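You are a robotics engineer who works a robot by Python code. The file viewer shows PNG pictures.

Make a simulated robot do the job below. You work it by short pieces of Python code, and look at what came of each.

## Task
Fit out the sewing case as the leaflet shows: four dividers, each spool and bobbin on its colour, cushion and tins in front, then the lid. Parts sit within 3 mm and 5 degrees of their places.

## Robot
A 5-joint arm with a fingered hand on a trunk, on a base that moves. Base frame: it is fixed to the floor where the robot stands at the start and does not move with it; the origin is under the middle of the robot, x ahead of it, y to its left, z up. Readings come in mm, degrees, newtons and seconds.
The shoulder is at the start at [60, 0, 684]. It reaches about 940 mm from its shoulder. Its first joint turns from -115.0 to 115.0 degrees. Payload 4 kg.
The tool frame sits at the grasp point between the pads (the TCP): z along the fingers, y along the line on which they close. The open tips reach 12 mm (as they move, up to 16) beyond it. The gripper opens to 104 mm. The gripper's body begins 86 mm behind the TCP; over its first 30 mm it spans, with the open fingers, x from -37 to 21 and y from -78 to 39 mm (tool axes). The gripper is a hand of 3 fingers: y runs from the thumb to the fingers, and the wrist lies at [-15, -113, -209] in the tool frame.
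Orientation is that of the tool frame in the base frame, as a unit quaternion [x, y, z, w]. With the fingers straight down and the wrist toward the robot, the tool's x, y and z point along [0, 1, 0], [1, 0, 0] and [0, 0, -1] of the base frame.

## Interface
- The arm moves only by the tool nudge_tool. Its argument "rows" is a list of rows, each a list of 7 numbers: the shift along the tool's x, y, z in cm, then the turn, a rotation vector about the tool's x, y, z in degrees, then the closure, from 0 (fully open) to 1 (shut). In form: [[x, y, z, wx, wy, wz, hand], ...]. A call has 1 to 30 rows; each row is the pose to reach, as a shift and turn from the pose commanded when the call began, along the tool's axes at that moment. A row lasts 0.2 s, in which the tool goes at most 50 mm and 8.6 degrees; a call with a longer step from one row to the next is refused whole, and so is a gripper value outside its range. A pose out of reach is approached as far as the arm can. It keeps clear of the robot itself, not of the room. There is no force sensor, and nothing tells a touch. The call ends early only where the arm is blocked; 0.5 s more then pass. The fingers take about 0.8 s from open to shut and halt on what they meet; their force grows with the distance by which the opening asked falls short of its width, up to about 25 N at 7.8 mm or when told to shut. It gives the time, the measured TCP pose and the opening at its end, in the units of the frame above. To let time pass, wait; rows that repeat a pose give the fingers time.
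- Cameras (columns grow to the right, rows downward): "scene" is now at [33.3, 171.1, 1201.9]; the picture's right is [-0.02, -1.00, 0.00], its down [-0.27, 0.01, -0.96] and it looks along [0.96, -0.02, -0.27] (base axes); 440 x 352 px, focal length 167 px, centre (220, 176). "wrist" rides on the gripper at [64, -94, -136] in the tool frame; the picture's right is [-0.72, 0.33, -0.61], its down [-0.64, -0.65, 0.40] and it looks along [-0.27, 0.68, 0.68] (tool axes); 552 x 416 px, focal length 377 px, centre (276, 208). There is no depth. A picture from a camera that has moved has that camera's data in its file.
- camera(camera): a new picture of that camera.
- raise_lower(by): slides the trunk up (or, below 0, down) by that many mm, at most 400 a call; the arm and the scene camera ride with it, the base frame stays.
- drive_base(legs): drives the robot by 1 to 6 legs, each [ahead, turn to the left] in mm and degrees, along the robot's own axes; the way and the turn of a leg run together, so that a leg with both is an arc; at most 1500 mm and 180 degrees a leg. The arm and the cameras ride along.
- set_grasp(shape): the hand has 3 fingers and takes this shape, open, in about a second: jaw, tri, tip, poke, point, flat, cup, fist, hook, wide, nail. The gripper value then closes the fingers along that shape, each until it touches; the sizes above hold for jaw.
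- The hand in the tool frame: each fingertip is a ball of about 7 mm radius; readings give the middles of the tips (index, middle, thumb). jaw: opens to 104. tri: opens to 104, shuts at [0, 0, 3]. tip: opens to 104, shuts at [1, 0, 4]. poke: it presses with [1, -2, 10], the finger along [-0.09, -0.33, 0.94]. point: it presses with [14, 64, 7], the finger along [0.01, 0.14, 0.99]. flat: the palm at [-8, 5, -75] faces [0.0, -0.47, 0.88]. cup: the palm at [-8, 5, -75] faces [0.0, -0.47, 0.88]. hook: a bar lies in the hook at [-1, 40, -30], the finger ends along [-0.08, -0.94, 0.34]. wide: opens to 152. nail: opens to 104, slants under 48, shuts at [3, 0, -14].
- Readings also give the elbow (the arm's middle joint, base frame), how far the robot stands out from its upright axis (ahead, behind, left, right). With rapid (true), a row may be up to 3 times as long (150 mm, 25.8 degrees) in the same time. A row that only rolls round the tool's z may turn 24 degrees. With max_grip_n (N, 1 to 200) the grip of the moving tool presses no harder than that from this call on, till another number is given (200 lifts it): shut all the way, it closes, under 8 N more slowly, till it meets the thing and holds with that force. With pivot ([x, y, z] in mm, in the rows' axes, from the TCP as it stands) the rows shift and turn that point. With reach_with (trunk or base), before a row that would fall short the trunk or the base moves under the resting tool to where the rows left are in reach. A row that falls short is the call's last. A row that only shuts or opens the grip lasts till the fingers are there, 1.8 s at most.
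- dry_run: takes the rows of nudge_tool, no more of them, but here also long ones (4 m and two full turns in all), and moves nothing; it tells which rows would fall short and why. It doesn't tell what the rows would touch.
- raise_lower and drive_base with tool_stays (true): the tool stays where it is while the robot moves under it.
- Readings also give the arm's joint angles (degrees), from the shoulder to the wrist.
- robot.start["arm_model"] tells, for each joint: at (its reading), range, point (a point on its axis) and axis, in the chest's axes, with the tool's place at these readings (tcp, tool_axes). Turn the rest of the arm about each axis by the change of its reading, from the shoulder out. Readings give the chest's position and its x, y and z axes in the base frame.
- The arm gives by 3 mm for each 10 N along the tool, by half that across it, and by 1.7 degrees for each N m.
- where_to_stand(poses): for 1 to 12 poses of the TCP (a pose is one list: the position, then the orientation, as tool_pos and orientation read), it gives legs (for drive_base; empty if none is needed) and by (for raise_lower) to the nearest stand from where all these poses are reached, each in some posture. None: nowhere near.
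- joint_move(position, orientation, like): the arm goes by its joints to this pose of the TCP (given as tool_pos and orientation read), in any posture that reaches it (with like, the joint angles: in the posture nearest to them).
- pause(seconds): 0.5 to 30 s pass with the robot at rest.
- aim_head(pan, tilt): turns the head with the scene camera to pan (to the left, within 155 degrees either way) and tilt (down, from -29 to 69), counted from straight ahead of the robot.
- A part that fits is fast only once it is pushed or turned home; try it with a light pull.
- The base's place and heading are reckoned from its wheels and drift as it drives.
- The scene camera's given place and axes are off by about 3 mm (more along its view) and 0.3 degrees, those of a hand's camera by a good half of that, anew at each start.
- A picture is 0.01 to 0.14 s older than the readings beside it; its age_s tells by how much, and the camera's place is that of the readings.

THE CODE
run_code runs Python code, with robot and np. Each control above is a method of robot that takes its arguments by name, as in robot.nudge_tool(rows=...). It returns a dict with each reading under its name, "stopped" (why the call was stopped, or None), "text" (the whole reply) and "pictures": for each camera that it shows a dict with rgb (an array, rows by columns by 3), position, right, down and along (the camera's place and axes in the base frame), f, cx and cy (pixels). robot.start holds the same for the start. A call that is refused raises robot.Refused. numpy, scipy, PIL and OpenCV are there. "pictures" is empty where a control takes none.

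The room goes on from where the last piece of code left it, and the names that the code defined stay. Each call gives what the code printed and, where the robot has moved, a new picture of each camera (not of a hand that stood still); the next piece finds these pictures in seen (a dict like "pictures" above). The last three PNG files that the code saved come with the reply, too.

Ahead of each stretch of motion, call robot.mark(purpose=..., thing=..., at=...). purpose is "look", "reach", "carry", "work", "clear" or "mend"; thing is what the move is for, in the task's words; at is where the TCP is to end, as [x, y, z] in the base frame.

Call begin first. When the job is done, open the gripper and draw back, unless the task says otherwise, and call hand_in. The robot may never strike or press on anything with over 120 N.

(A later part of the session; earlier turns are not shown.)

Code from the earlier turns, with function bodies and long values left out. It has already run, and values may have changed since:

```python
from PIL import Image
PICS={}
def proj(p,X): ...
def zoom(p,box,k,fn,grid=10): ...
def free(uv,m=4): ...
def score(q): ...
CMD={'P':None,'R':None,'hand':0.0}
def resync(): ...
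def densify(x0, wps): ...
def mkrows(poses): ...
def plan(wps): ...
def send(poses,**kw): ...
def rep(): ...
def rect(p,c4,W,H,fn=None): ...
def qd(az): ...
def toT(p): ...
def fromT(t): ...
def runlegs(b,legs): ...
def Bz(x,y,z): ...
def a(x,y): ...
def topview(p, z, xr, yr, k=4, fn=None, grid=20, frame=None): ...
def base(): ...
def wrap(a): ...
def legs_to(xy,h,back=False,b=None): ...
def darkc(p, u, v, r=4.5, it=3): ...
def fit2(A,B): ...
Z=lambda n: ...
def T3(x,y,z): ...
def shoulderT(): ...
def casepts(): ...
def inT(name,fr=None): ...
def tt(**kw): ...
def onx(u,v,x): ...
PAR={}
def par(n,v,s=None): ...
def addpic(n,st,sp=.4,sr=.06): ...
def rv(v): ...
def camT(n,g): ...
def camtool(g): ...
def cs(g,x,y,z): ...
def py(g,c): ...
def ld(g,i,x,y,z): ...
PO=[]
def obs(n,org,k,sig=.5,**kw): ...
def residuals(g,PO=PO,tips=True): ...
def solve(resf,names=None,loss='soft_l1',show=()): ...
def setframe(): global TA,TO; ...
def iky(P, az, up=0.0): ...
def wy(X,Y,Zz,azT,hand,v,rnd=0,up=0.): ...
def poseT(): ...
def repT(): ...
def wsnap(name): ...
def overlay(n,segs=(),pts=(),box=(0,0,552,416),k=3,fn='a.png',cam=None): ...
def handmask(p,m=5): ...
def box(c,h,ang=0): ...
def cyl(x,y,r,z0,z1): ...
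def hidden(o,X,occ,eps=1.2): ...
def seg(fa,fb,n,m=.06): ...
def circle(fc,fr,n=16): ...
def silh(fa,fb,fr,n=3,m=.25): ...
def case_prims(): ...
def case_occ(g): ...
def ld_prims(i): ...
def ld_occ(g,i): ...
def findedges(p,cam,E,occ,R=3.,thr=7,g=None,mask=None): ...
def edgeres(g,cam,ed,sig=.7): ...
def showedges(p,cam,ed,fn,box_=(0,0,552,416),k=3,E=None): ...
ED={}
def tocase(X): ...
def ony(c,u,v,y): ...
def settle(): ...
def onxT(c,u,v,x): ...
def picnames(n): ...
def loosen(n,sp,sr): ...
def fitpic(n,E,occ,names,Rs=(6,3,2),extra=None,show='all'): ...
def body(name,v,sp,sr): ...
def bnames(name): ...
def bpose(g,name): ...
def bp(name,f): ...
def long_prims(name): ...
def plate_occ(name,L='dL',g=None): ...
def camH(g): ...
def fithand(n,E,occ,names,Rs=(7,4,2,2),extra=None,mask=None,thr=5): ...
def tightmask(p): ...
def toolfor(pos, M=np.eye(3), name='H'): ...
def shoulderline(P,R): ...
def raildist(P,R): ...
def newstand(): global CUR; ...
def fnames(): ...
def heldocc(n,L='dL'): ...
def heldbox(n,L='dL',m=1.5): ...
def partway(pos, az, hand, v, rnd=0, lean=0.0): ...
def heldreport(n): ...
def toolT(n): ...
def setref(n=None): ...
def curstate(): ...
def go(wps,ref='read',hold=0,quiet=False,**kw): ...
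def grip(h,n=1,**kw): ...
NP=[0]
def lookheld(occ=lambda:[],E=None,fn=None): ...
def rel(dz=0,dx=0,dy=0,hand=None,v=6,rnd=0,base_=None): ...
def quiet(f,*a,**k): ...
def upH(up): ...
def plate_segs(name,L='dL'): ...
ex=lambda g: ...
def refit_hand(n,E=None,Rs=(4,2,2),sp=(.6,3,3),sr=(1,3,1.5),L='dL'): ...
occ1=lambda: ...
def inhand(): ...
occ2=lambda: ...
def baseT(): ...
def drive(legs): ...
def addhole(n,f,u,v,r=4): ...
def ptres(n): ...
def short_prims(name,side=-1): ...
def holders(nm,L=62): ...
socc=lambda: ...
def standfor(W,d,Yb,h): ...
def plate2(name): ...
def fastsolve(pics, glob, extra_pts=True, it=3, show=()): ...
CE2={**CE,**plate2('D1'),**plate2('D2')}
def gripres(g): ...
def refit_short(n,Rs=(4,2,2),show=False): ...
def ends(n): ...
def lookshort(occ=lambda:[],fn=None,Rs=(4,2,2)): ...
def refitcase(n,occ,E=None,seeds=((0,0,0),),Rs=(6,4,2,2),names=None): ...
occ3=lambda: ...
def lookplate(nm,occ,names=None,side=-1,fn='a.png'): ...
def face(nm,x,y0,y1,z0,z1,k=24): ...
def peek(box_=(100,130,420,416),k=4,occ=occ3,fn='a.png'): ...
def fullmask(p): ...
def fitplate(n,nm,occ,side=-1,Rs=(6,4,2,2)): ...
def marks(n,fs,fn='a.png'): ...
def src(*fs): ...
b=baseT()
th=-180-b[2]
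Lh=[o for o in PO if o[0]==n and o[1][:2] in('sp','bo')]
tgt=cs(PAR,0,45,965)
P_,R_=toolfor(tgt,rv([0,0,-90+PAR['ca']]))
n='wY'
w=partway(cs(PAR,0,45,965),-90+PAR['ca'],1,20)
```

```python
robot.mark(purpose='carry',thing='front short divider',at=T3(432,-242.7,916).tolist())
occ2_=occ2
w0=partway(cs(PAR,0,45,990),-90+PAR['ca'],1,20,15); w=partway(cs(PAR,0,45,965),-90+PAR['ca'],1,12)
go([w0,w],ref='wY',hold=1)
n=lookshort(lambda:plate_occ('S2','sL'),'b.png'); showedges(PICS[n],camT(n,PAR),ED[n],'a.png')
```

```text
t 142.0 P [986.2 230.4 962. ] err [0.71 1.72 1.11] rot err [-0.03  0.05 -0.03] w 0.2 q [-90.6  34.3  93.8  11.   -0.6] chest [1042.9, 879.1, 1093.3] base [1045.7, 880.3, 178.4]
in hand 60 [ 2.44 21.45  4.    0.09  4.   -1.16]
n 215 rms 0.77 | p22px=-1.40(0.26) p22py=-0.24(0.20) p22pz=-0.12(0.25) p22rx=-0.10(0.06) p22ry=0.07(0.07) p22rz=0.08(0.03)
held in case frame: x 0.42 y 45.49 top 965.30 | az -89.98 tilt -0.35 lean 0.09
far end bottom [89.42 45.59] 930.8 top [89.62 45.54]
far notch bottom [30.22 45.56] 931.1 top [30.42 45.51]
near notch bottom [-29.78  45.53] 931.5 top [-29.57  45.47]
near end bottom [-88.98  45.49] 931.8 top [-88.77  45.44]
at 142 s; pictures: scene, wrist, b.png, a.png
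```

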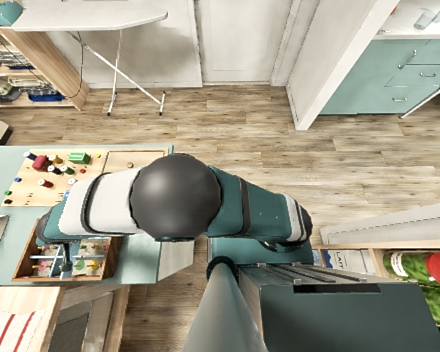

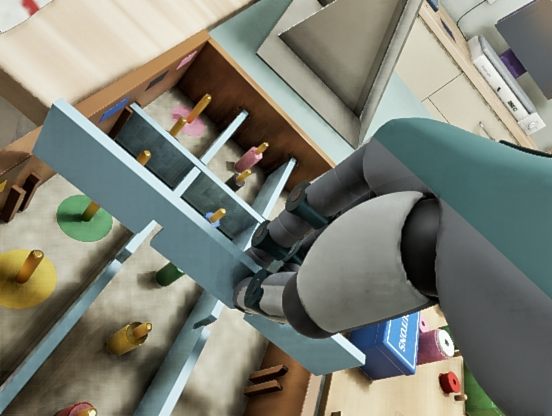

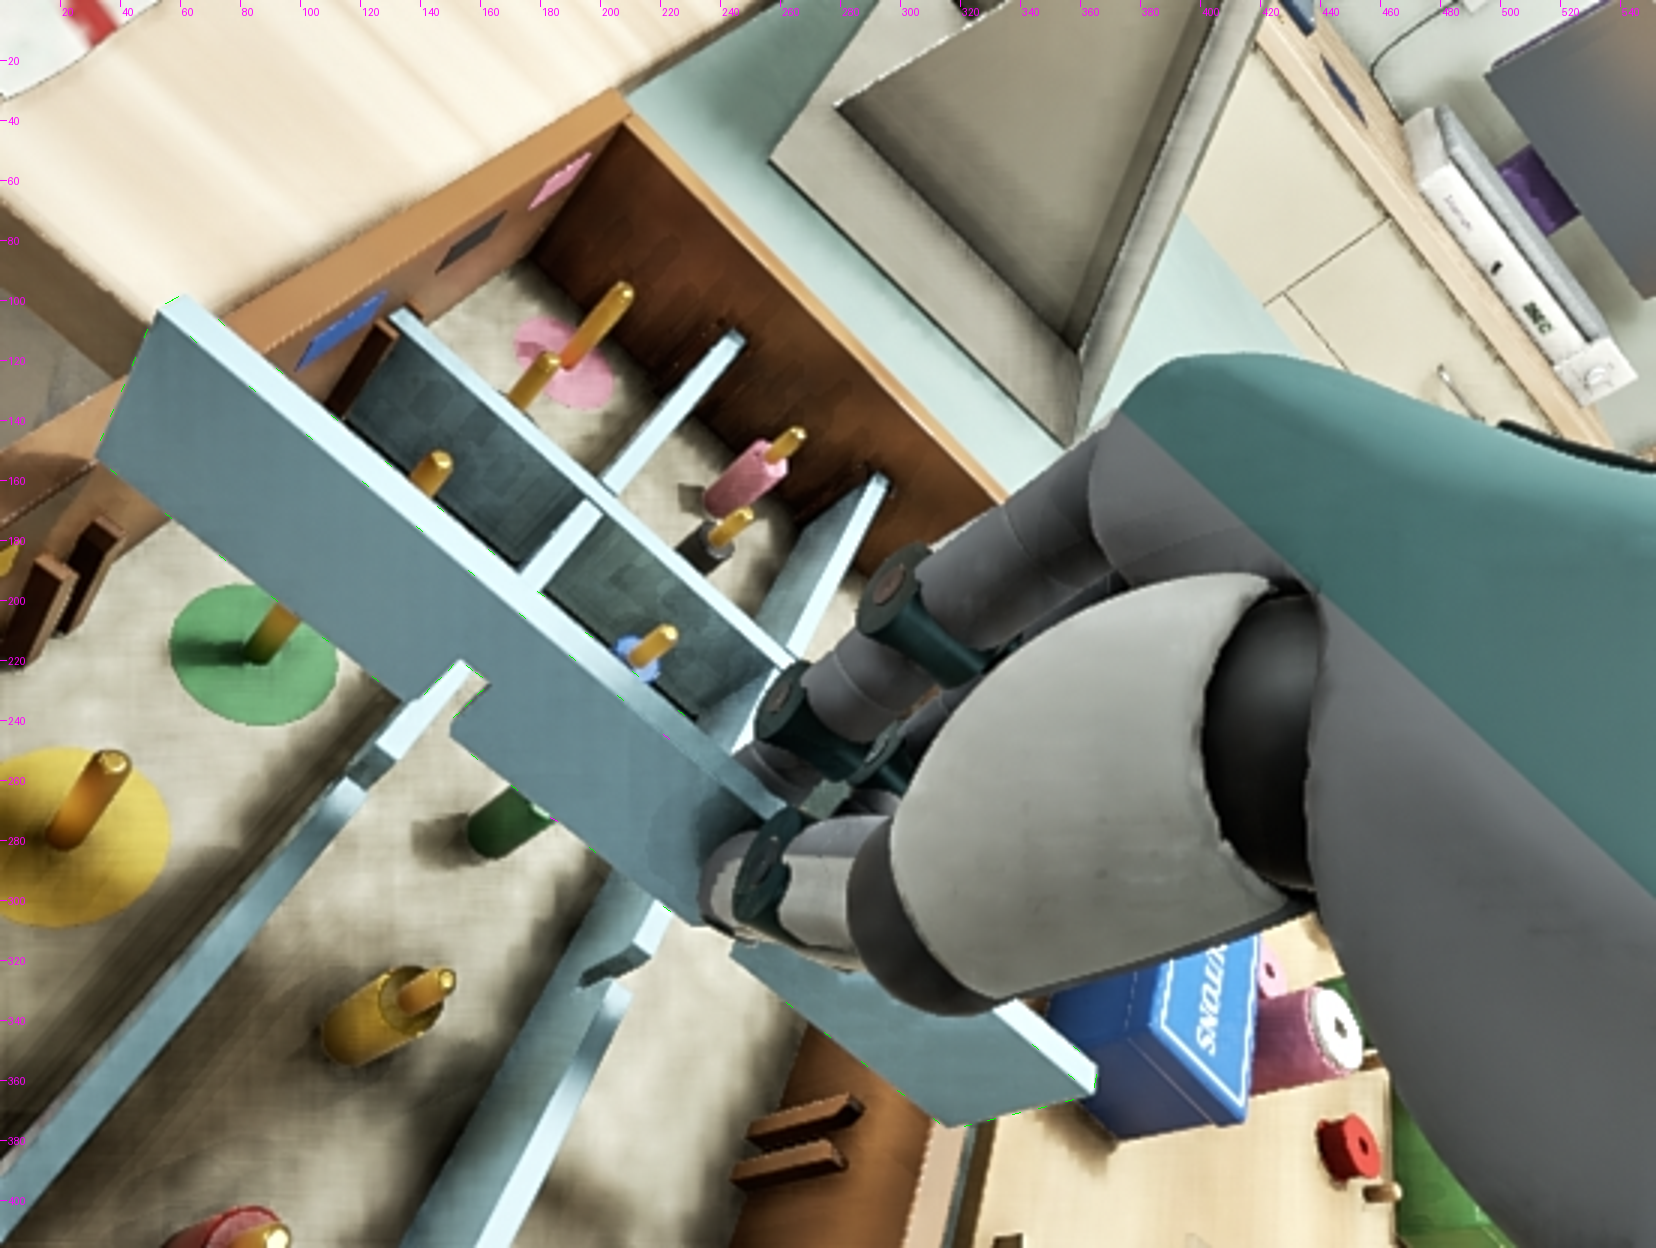

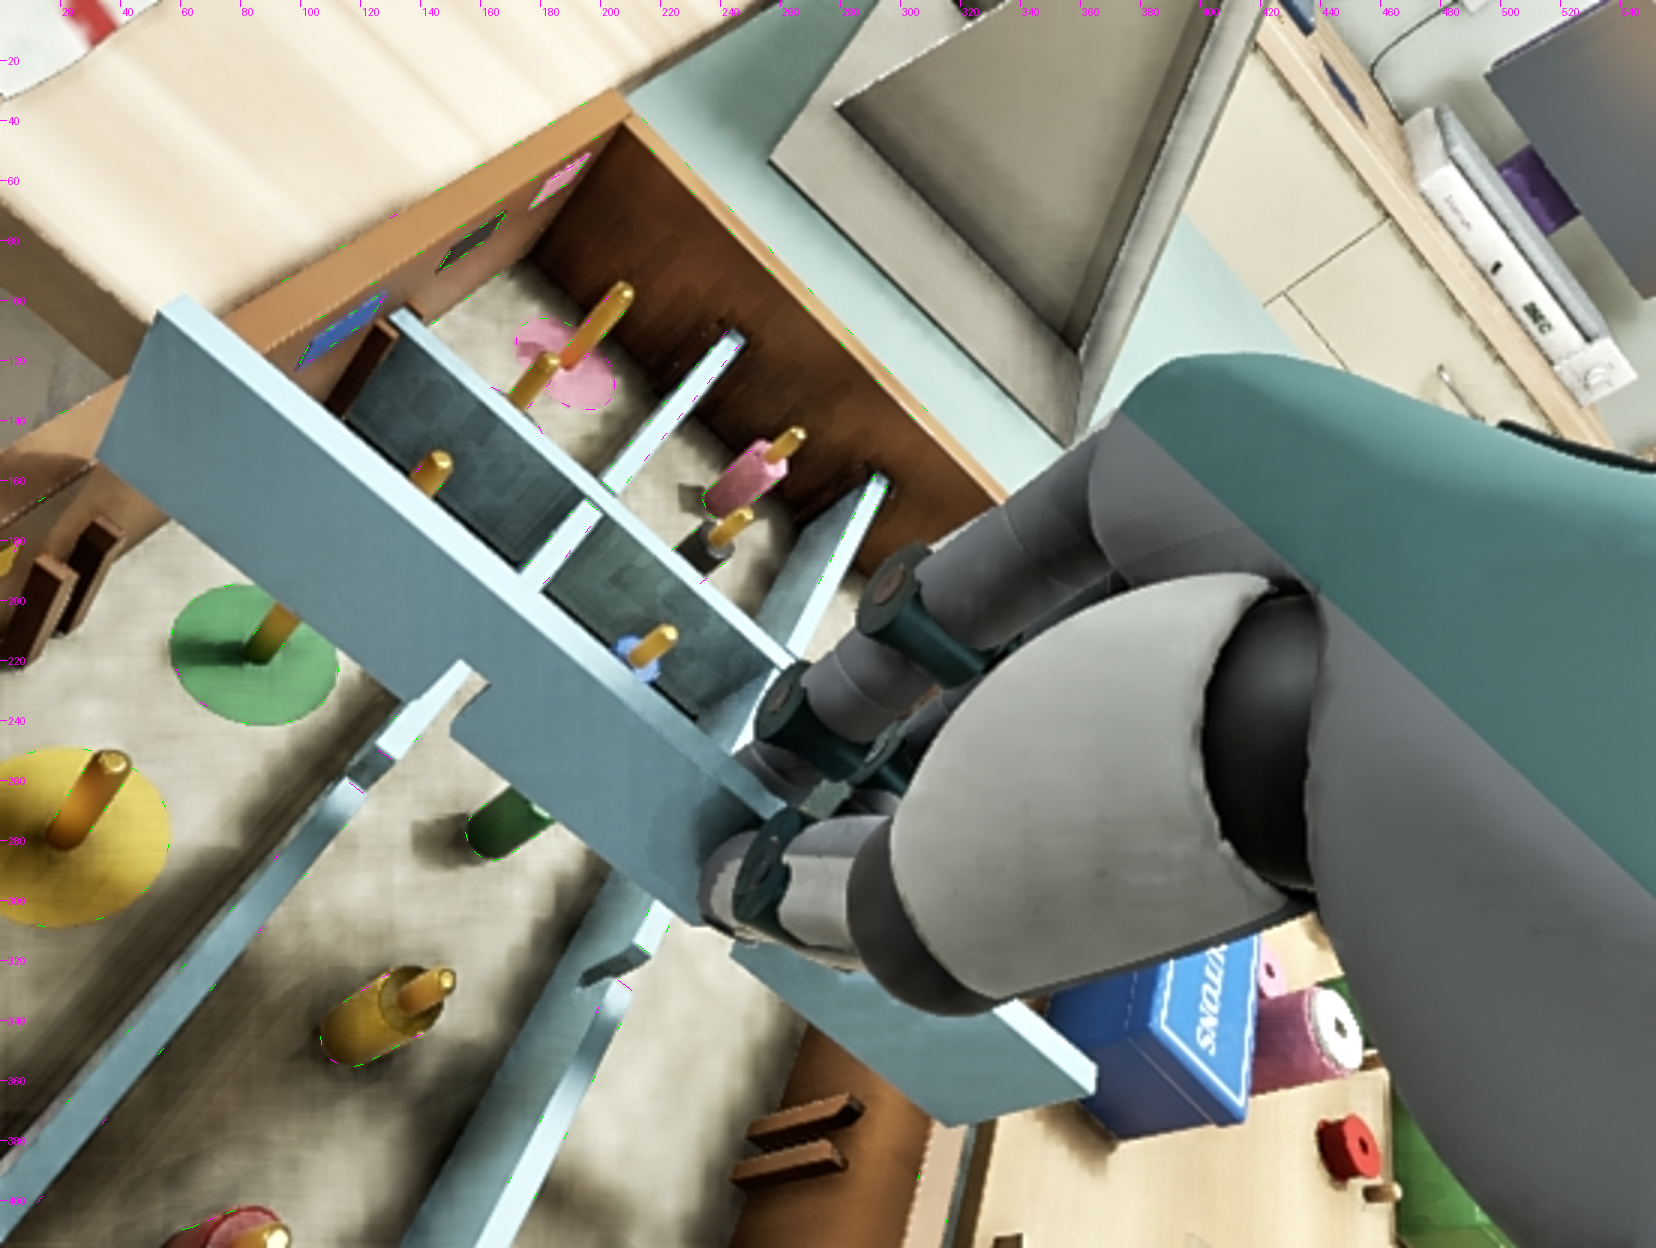

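```python
go([rel(-3,dx=-.25,dy=-.5,v=4,rnd=1),rel(-24,dx=-.25,dy=-.5,v=7)],ref='keep',hold=1)
n=lookshort(lambda:plate_occ('S2','sL'),'b.png')
```

```text
t 143.4 P [987.3 228.1 937. ] err [ 2.07 -0.09  0.11] rot err [-0.03  0.03  0.02] w 0.2 q [-90.6  36.7  94.2   8.2  -0.6] chest [1043.0, 879.2, 1093.3] base [1045.7, 880.3, 178.4]
in hand 60 [ 2.33 20.36  3.88 -0.2   4.14 -1.57]
n 216 rms 0.79 | p23px=-0.44(0.22) p23py=1.19(0.17) p23pz=-0.26(0.21) p23rx=0.04(0.05) p23ry=0.05(0.07) p23rz=0.08(0.02)
held in case frame: x -0.18 y 44.42 top 941.57 | az -90.39 tilt -0.61 lean 0.26
far end bottom [88.65 43.99] 906.6 top [89.01 43.83]
far notch bottom [29.45 44.38] 907.3 top [29.81 44.22]
near notch bottom [-30.55  44.78] 907.9 top [-30.18  44.62]
near end bottom [-89.75  45.17] 908.5 top [-89.38  45.01]
at 143 s; pictures: scene, wrist, b.png
```

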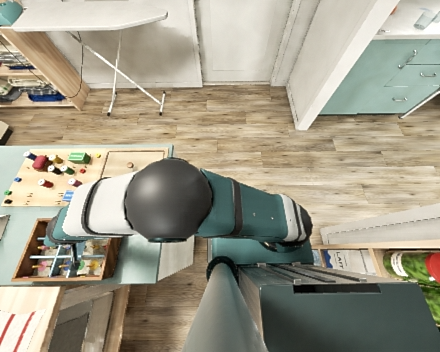

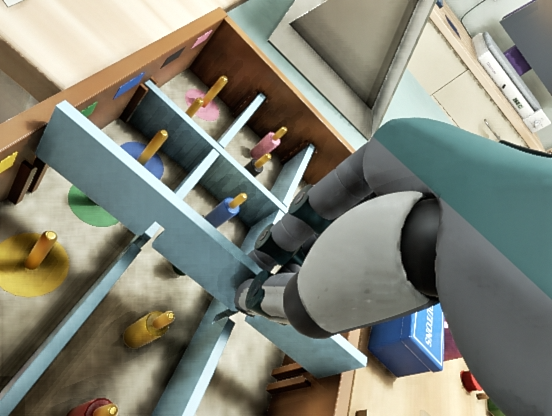

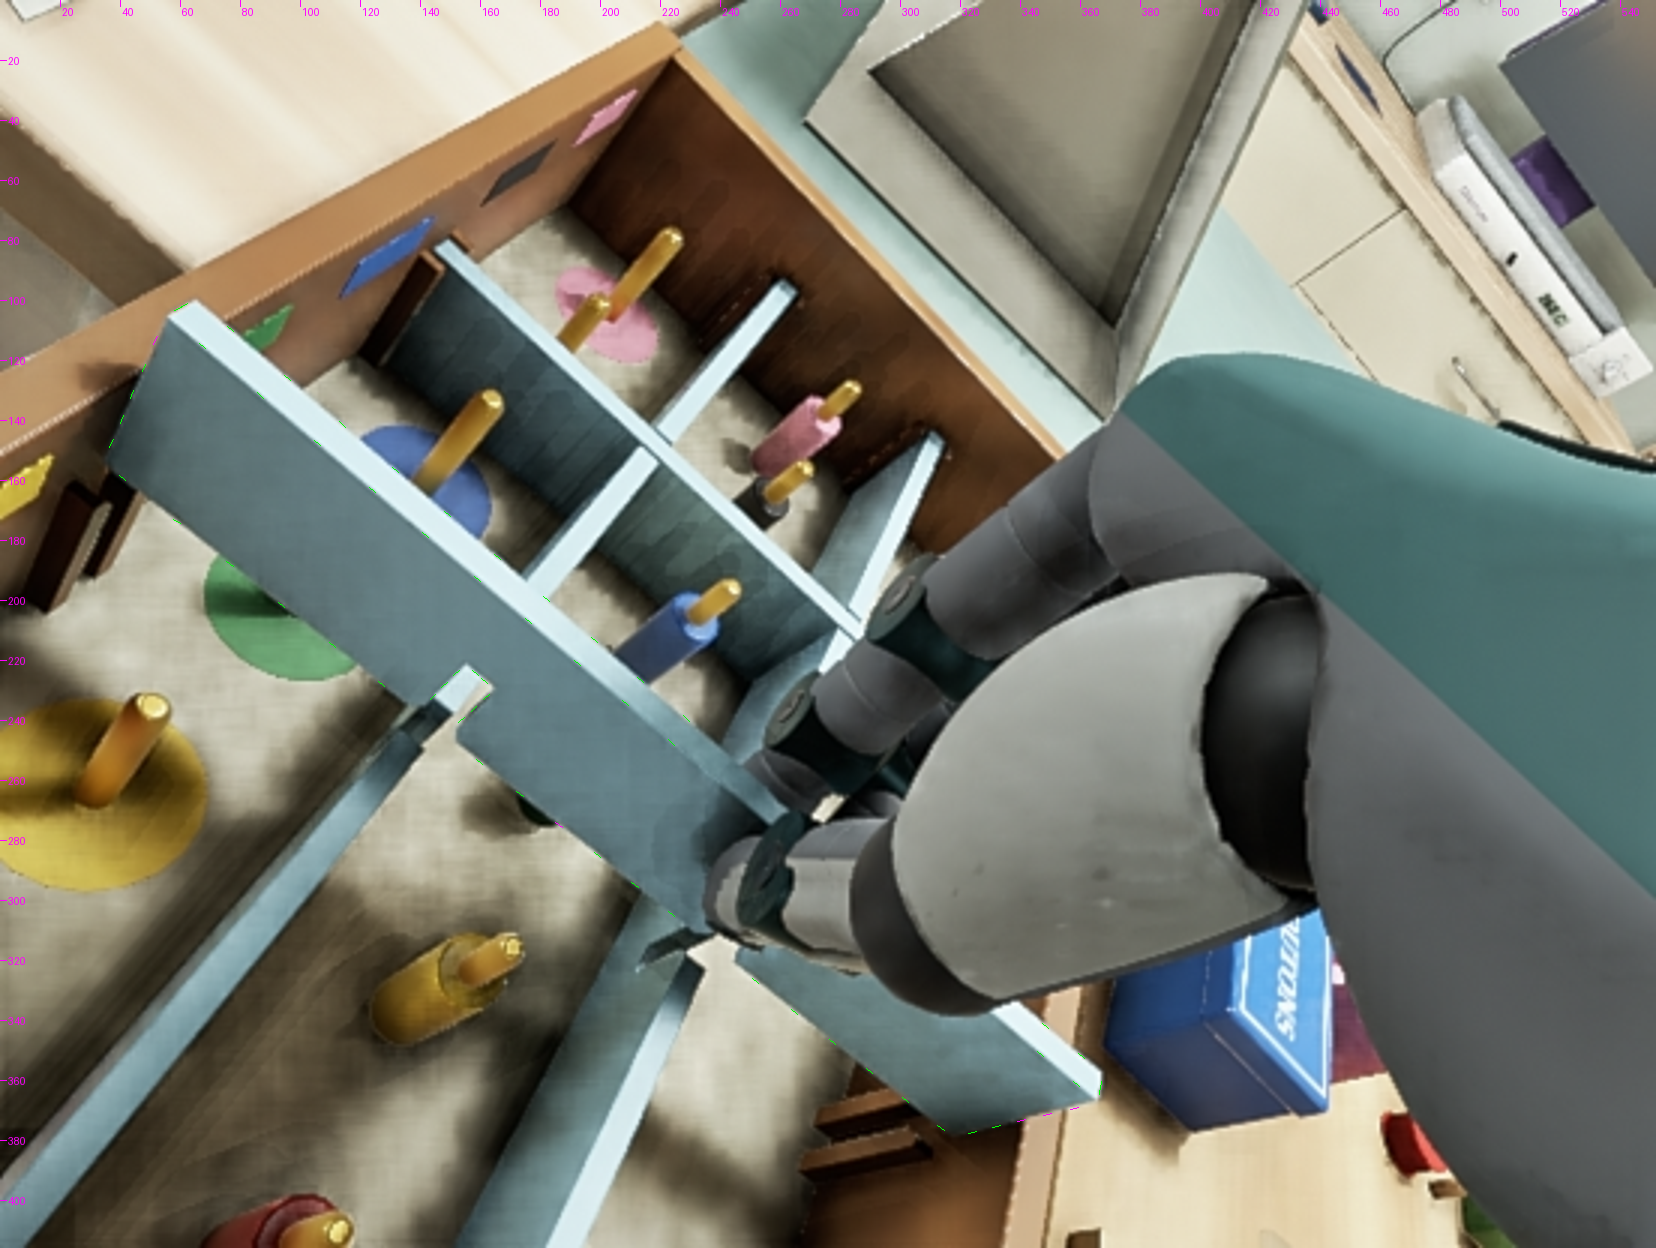

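```python
go([rel(-1.5,dy=.6,v=2,rnd=.5),rel(-9,dy=.6,v=4)],ref='keep',hold=1)
n=lookshort(lambda:plate_occ('S2','sL'),'b.png'); print(toolT(n)[0])
```

```text
t 144.2 P [986.2 228.4 930.4] err [ 0.95 -0.39  2.51] rot err [-0.03  0.02  0.03] w 0.2 q [-90.6  37.4  94.6   7.1  -0.6] chest [1043.6, 880.6, 1093.8] base [1045.7, 880.3, 178.4]
in hand 61 [ 2.26 20.55  3.51 -1.7   4.02 -1.34]
n 224 rms 0.74 | p24px=-2.00(0.21) p24py=-0.70(0.17) p24pz=-0.36(0.19) p24rx=-0.05(0.05) p24ry=0.07(0.07) p24rz=0.07(0.02)
held in case frame: x 0.59 y 45.29 top 933.05 | az -90.20 tilt -2.19 lean 0.14
far end bottom [88.42 45.09] 895.7 top [89.73 45.  ]
far notch bottom [29.26 45.28] 897.9 top [30.57 45.19]
near notch bottom [-30.7   45.48] 900.2 top [-29.39  45.39]
near end bottom [-89.86  45.67] 902.5 top [-88.55  45.58]
[ 433.29 -242.43  929.6 ]
at 144 s; pictures: scene, wrist, b.png
```

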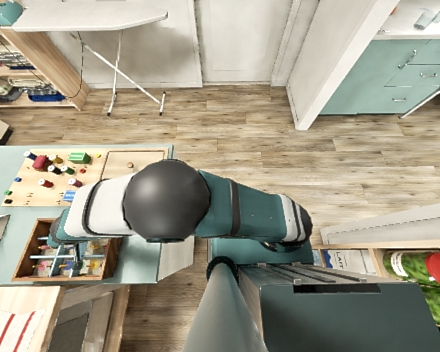

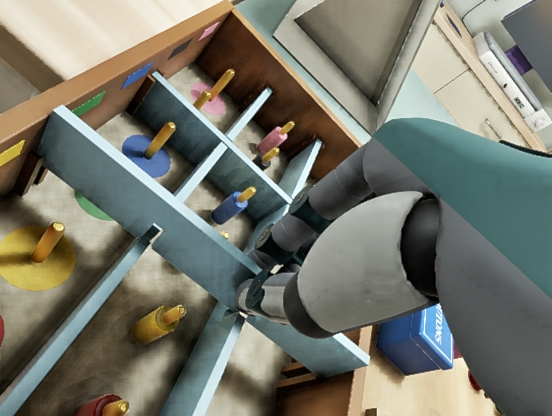

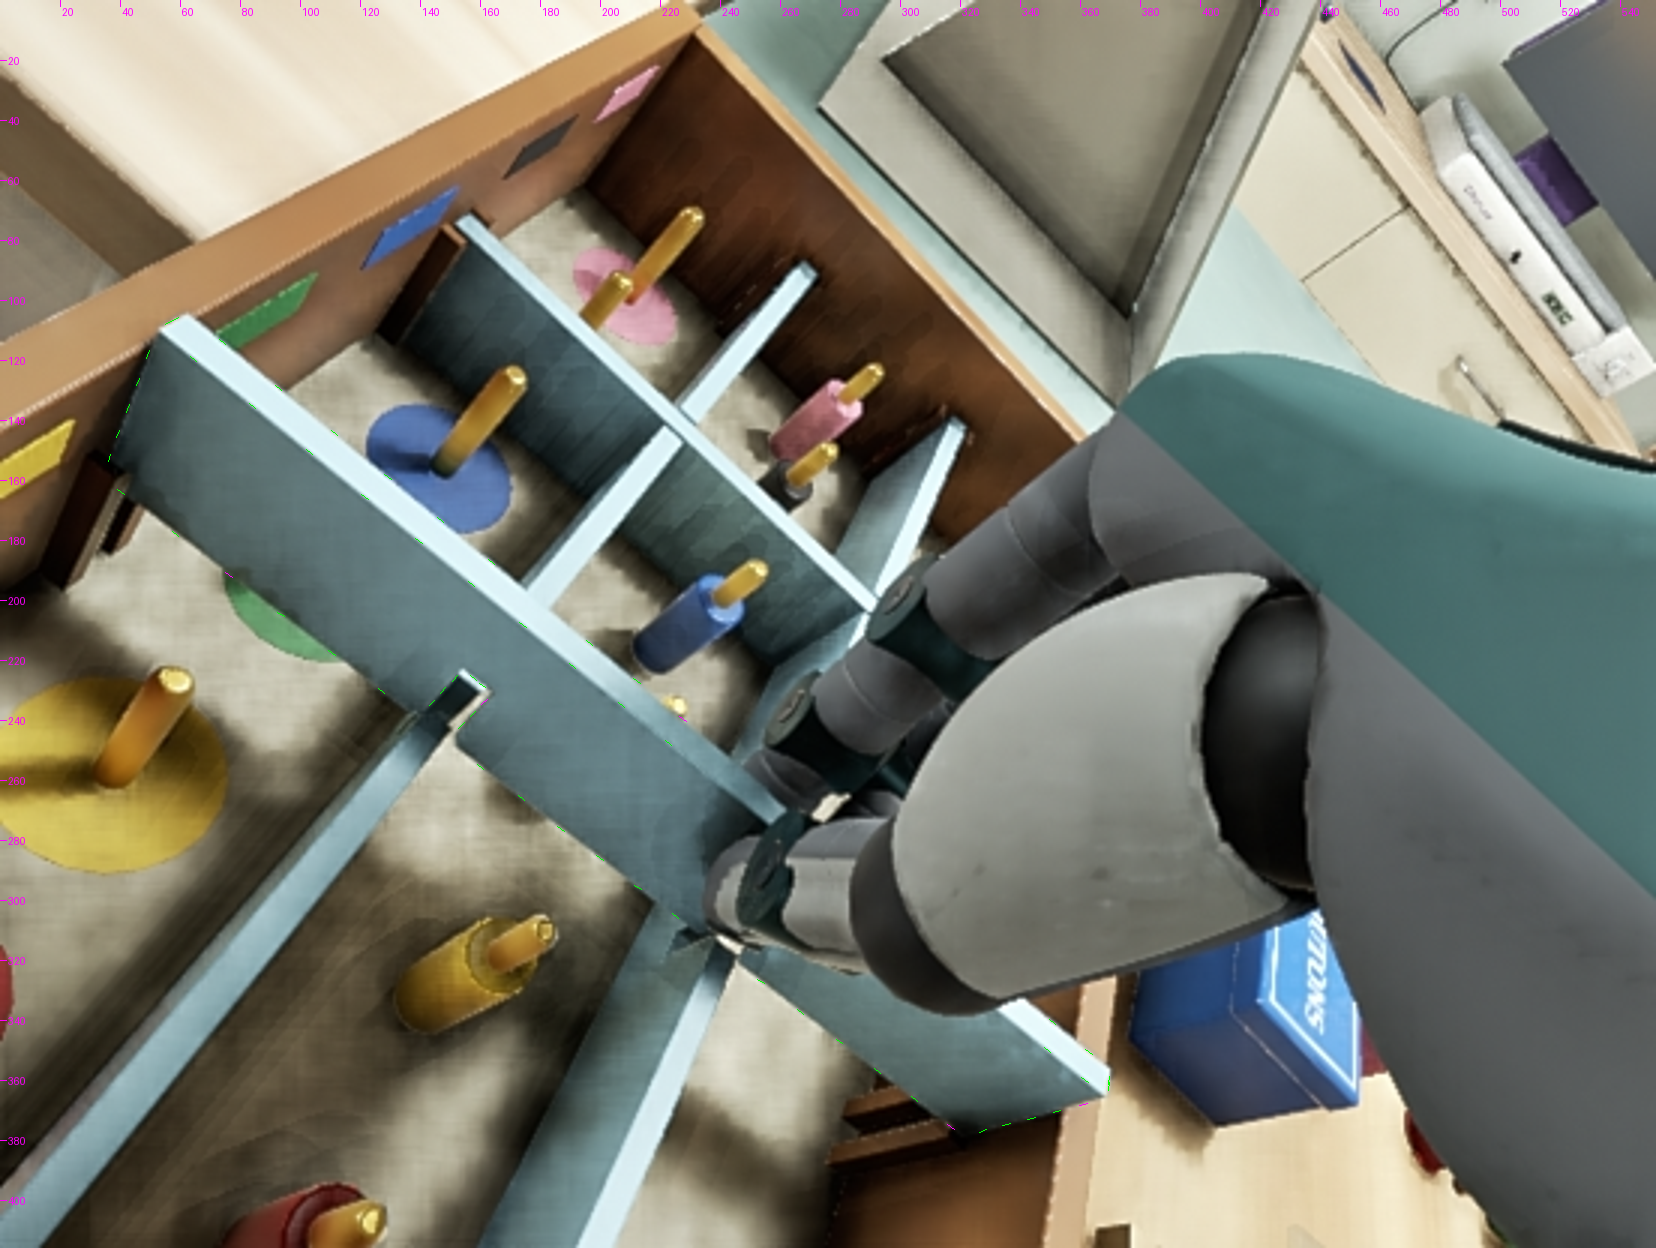

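```python
def ribsegs(sx,yc,gap=2.9,w=4.,d=4.,zt=903.5):
    S=[]
    for s in (1,-1):
        for yy in (yc+s*gap,yc+s*(gap+w)):
            for xx in (sx*PAR['a'],sx*(PAR['a']-d)):
                S.append((cs(PAR,xx,yy,PAR['zf']),cs(PAR,xx,yy,zt)))
            S.append((cs(PAR,sx*PAR['a'],yy,zt),cs(PAR,sx*(PAR['a']-d),yy,zt)))
    return S
ims=[]
for n_ in ('wX','wY','p22','p23','p24'):
    c=camT(n_,PAR); u,v=proj(c,cs(PAR,-88,45,890))[0]; bx=(int(u)-45,int(v)-30,int(u)+45,int(v)+30)
    a=zoom(PICS[n_],bx,8,None,10); 
    a=Image.fromarray((255*(np.array(a)/255.)**.6).astype(np.uint8))
    b=overlay(n_,ribsegs(-1,45),[],bx,8,'c.png')
    ims.append(np.hstack([np.array(a),np.array(b)]))
Image.fromarray(np.vstack(ims[:3])).save('a.png'); Image.fromarray(np.vstack(ims[3:])).save('b.png')
import os; os.remove('c.png')
```

```text
at 144 s; pictures: a.png, b.png
```

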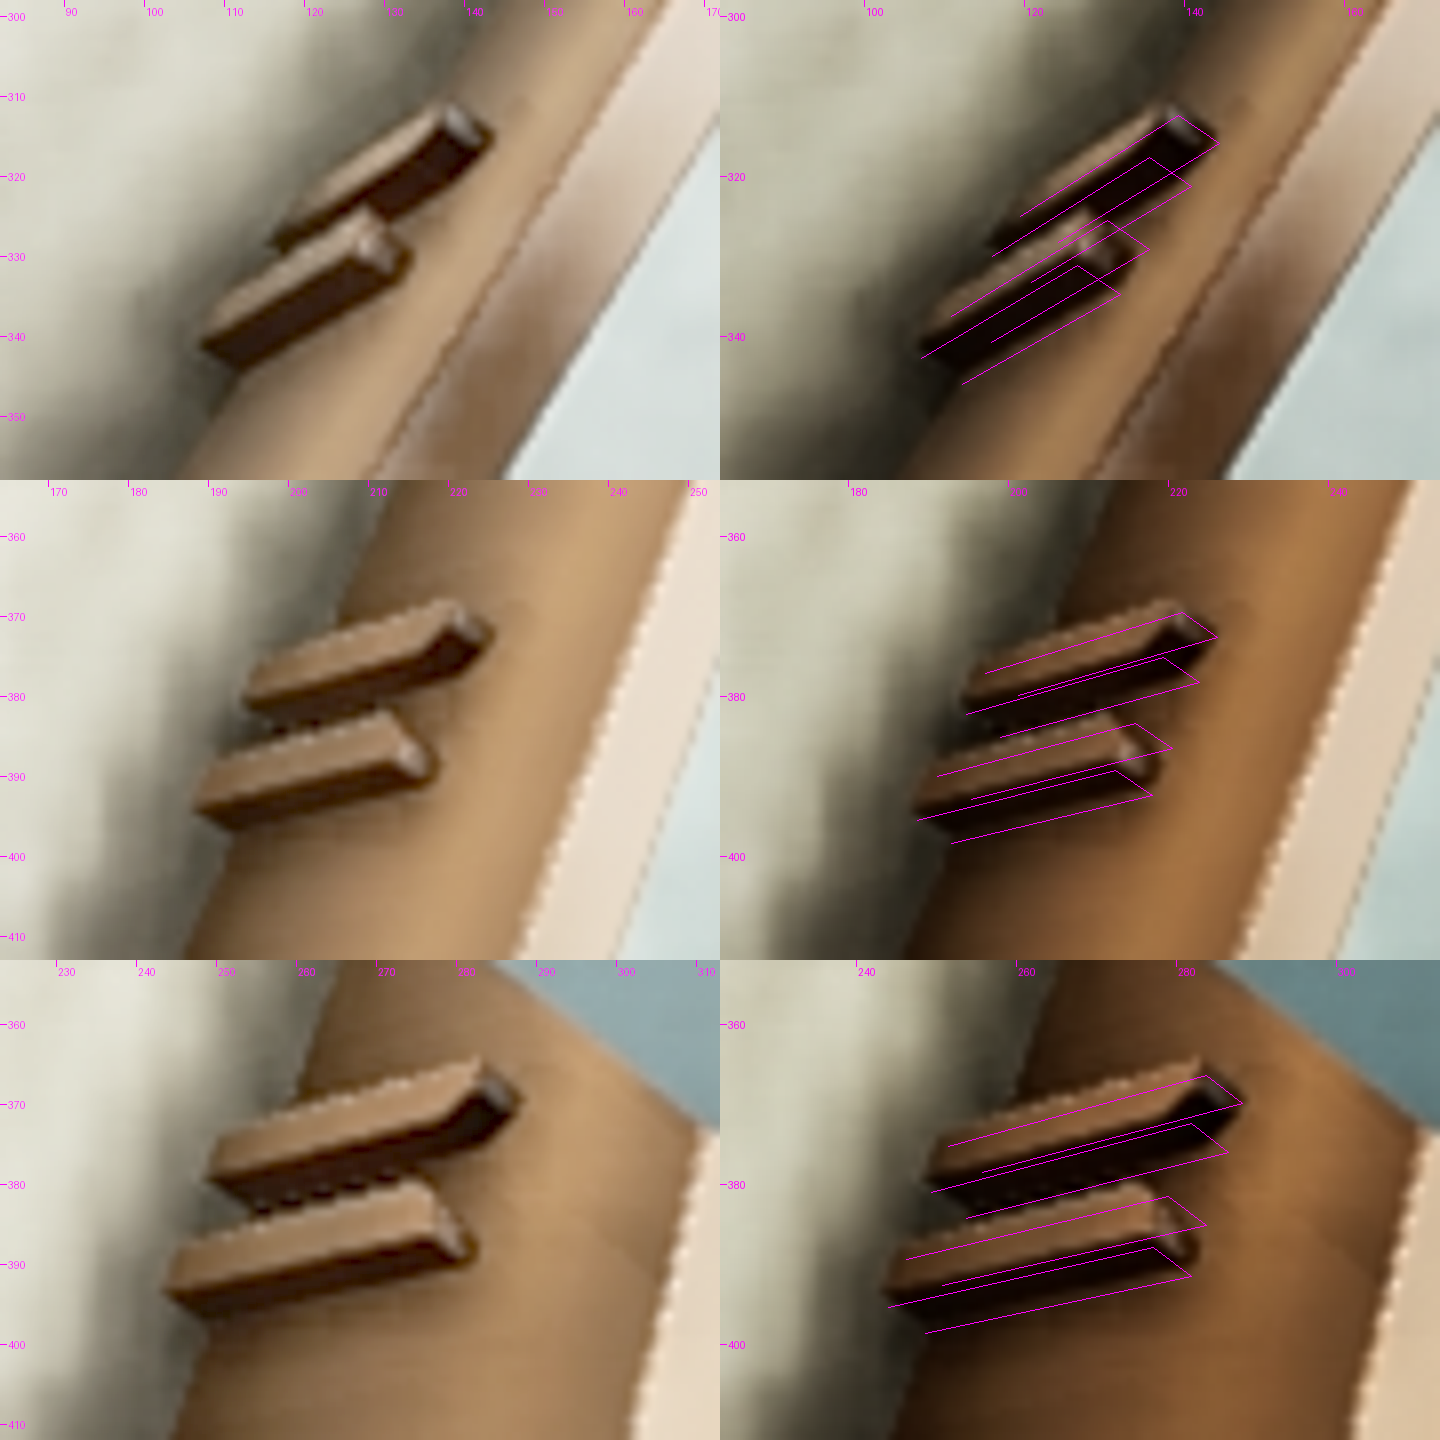

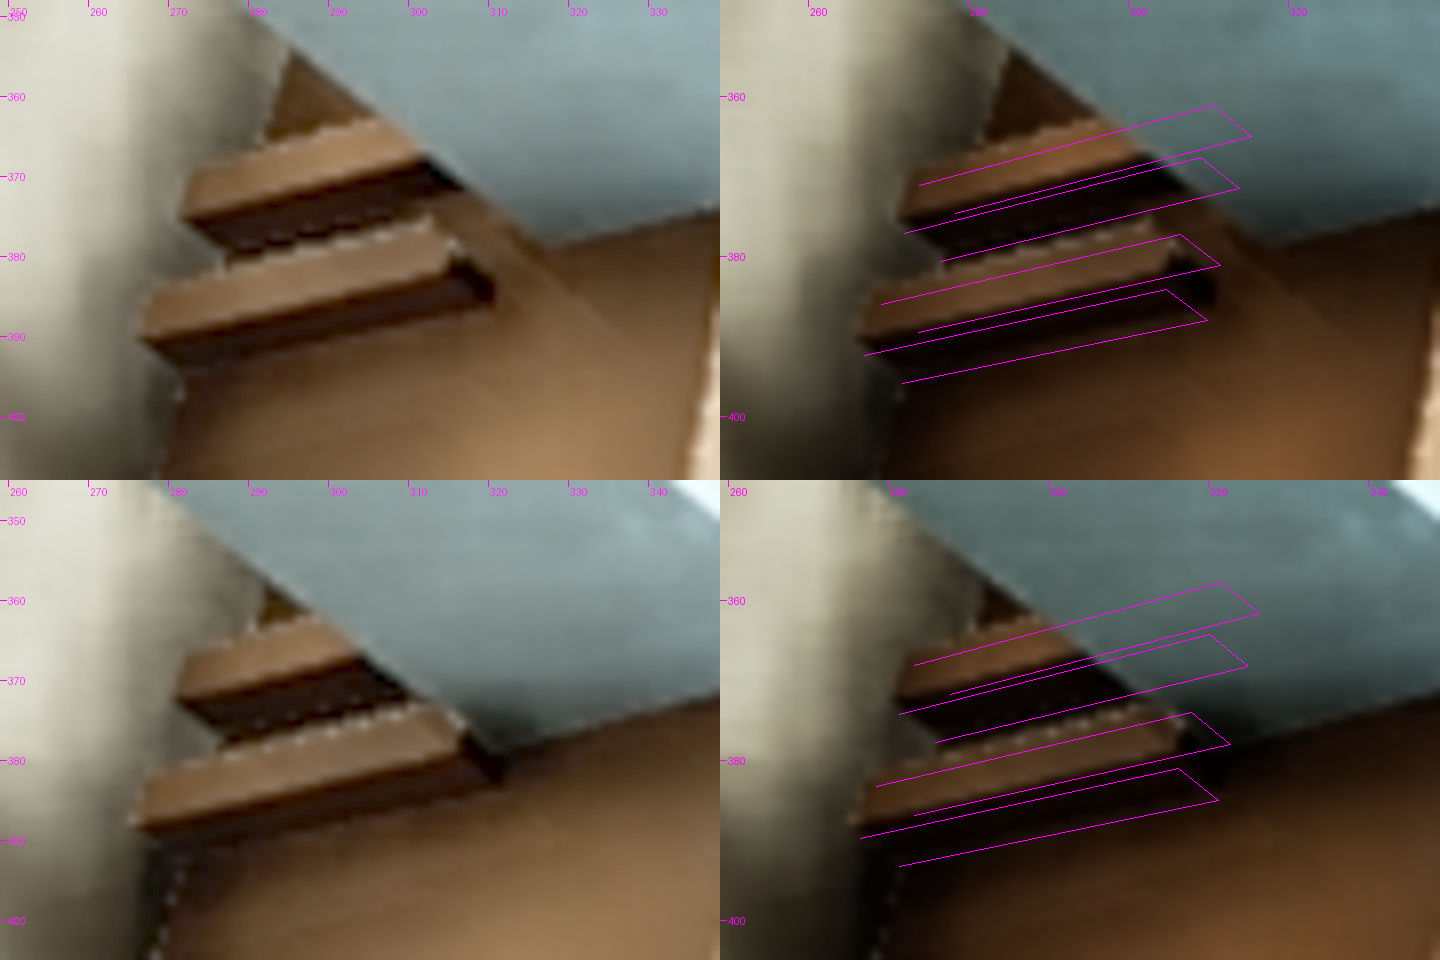

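```python
go([rel(0,dx=.2,dy=-1.1,v=1.5,rnd=.3),rel(-4,dx=.2,dy=-1.1,v=3)],ref='keep',hold=1)
n=lookshort(lambda:plate_occ('S2','sL'),'b.png'); print(toolT(n)[0])
```

```text
t 145.3 P [986.  228.7 924. ] err [0.59 1.02 0.11] rot err [-0.02 -0.01  0.06] w 0.2 q [-90.6  38.   94.4   6.7  -0.6] chest [1043.1, 880.5, 1093.7] base [1045.6, 880.3, 178.4]
in hand 58 [ 2.18 20.3   3.98  0.13  3.82 -1.22]
n 222 rms 0.77 | p25px=0.04(0.20) p25py=0.47(0.17) p25pz=-0.85(0.18) p25rx=0.07(0.05) p25ry=0.04(0.07) p25rz=0.10(0.02)
held in case frame: x -0.41 y 44.22 top 928.55 | az -90.03 tilt -0.33 lean 0.02
far end bottom [88.6  44.19] 894.0 top [88.8  44.18]
far notch bottom [29.4  44.22] 894.4 top [29.59 44.2 ]
near notch bottom [-30.61  44.25] 894.7 top [-30.41  44.23]
near end bottom [-89.81  44.27] 895.1 top [-89.62  44.25]
[ 432.55 -243.6   924.62]
at 145 s; pictures: scene, wrist, b.png
```

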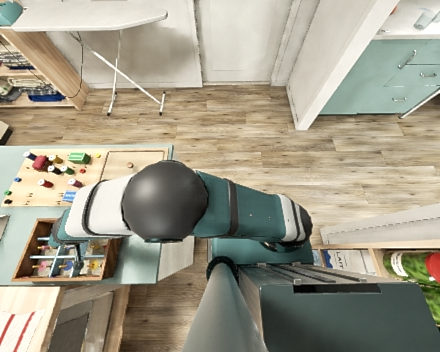

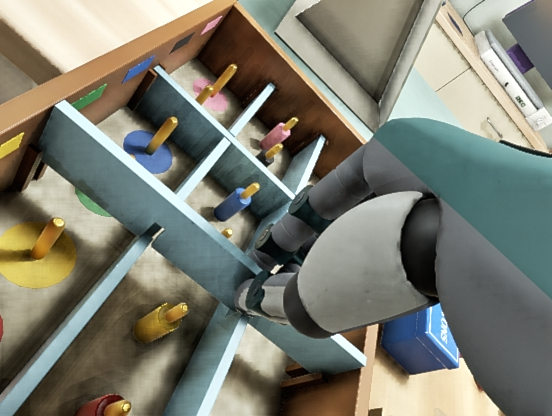

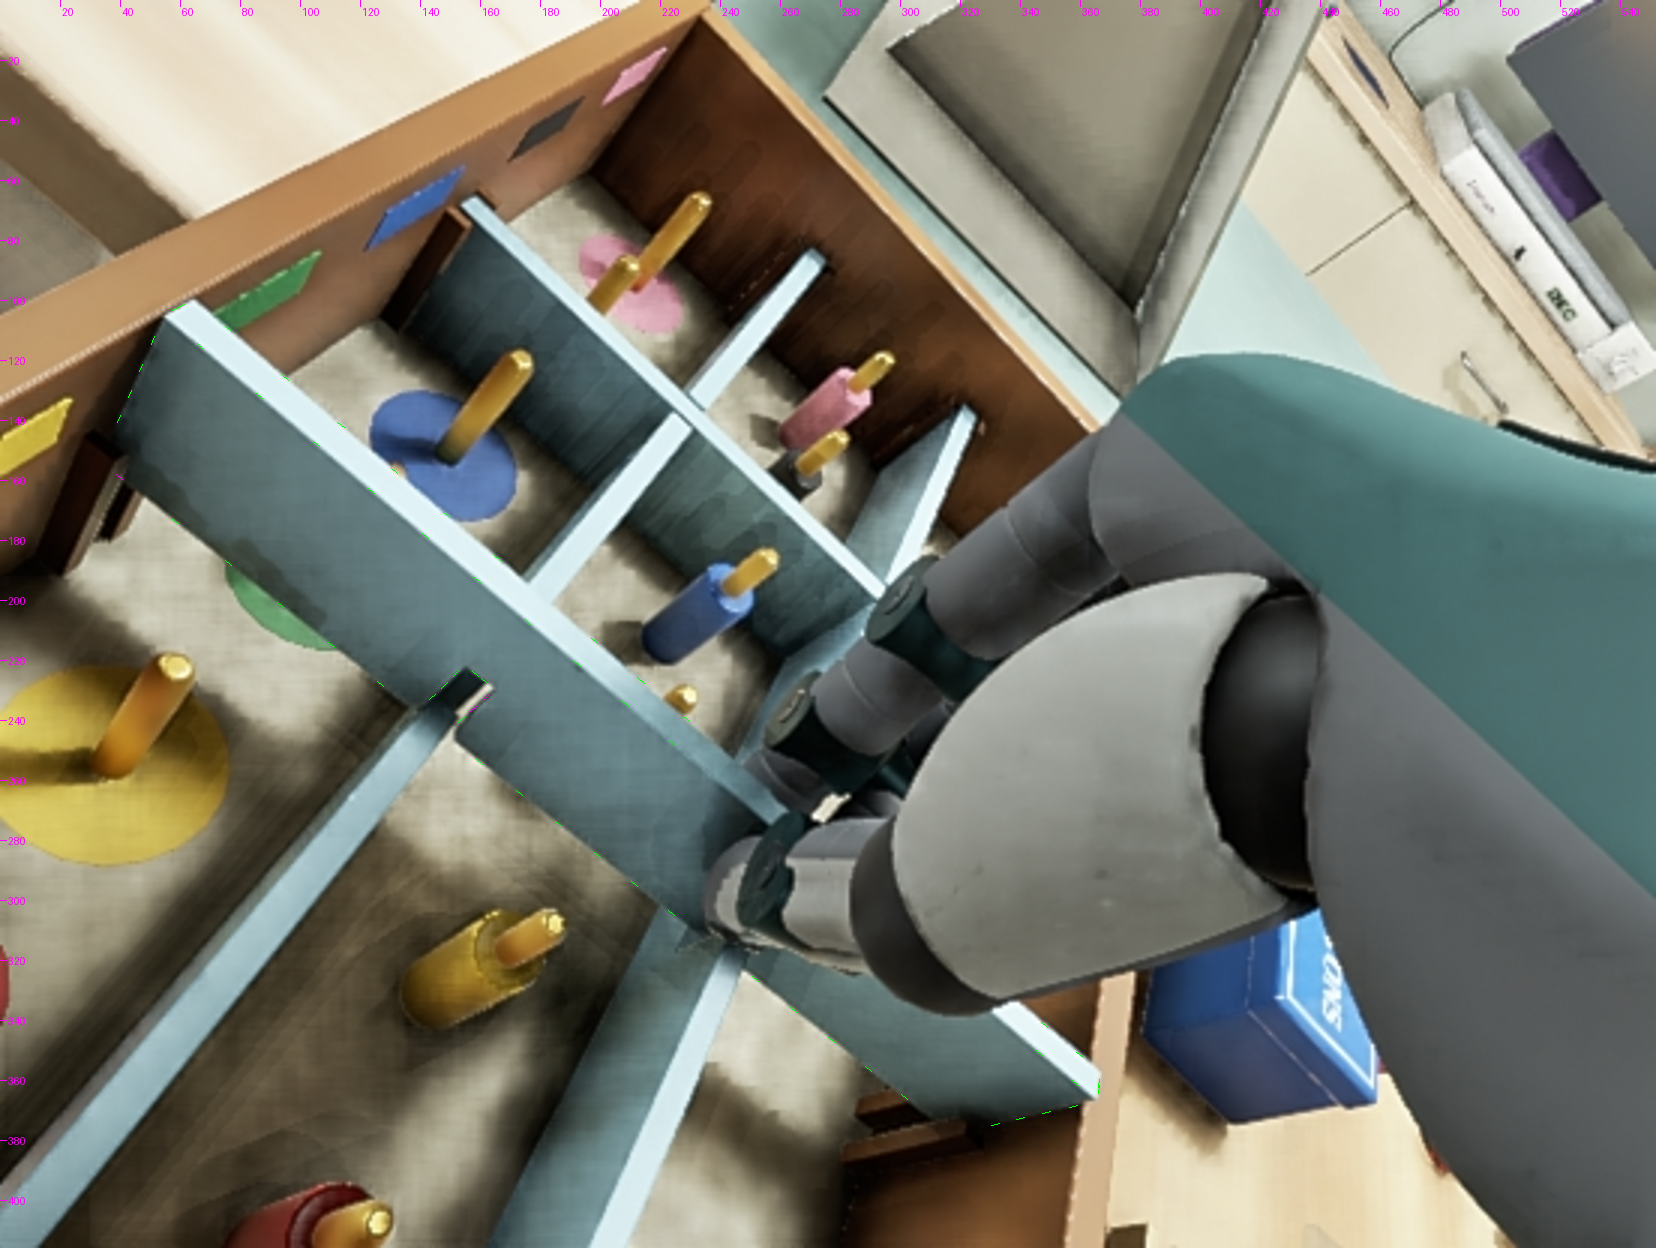

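```python
go([rel(-8.3,dy=.1,v=4)],ref='keep')
robot.mark(purpose='clear',thing='front short divider',at=CMD['P'].tolist())
grip(.87,2)
NP[0]+=1; n=f'p{NP[0]}'; wsnap(n); loosen(n,1.,.1)
body('S1',[*cs(PAR,0,44.5,904),0,0,-90],(2,2,10),(1,2,1))
quiet(fitpic,n,CE2,lambda:case_occ(PAR)+occ3()+plate_occ('S1','sL'),picnames(n),Rs=(4,2,2)); print(toolT(n)[0])
ed=fitplate(n,'S1',lambda:case_occ(PAR)+occ2()+plate_occ('S1','sL'),Rs=(4,3,2,2)); showedges(PICS[n],camT(n,PAR),ed,'a.png')
```

```text
t 146.3 P [986.4 227.8 915.9] err [0.98 0.02 0.31] rot err [-0.02  0.01  0.02] w 0.2 q [-90.6  39.   94.3   5.8  -0.6] chest [1043.3, 880.6, 1093.7] base [1045.7, 880.3, 178.4]
n 246 rms 0.85 | p26px=-0.84(0.18) p26py=0.83(0.14) p26pz=0.72(0.17) p26rx=-0.00(0.05) p26ry=0.25(0.06) p26rz=-0.03(0.02)
[ 432.97 -243.94  915.69]
n 42 rms 0.24 | S1x=453.43(0.30) S1y=-244.05(0.51) S1z=904.49(0.70) S1a=-0.27(0.66) S1b=-0.06(0.30) S1c=-89.89(0.44)
far end bottom [89.14 45.37] 870.1 top [89.29 45.4 ] 904.1
near end bottom [-89.26  45.06] 870.9 top [-89.1  45.1] 904.9
at 148 s; pictures: scene, wrist, a.png
```

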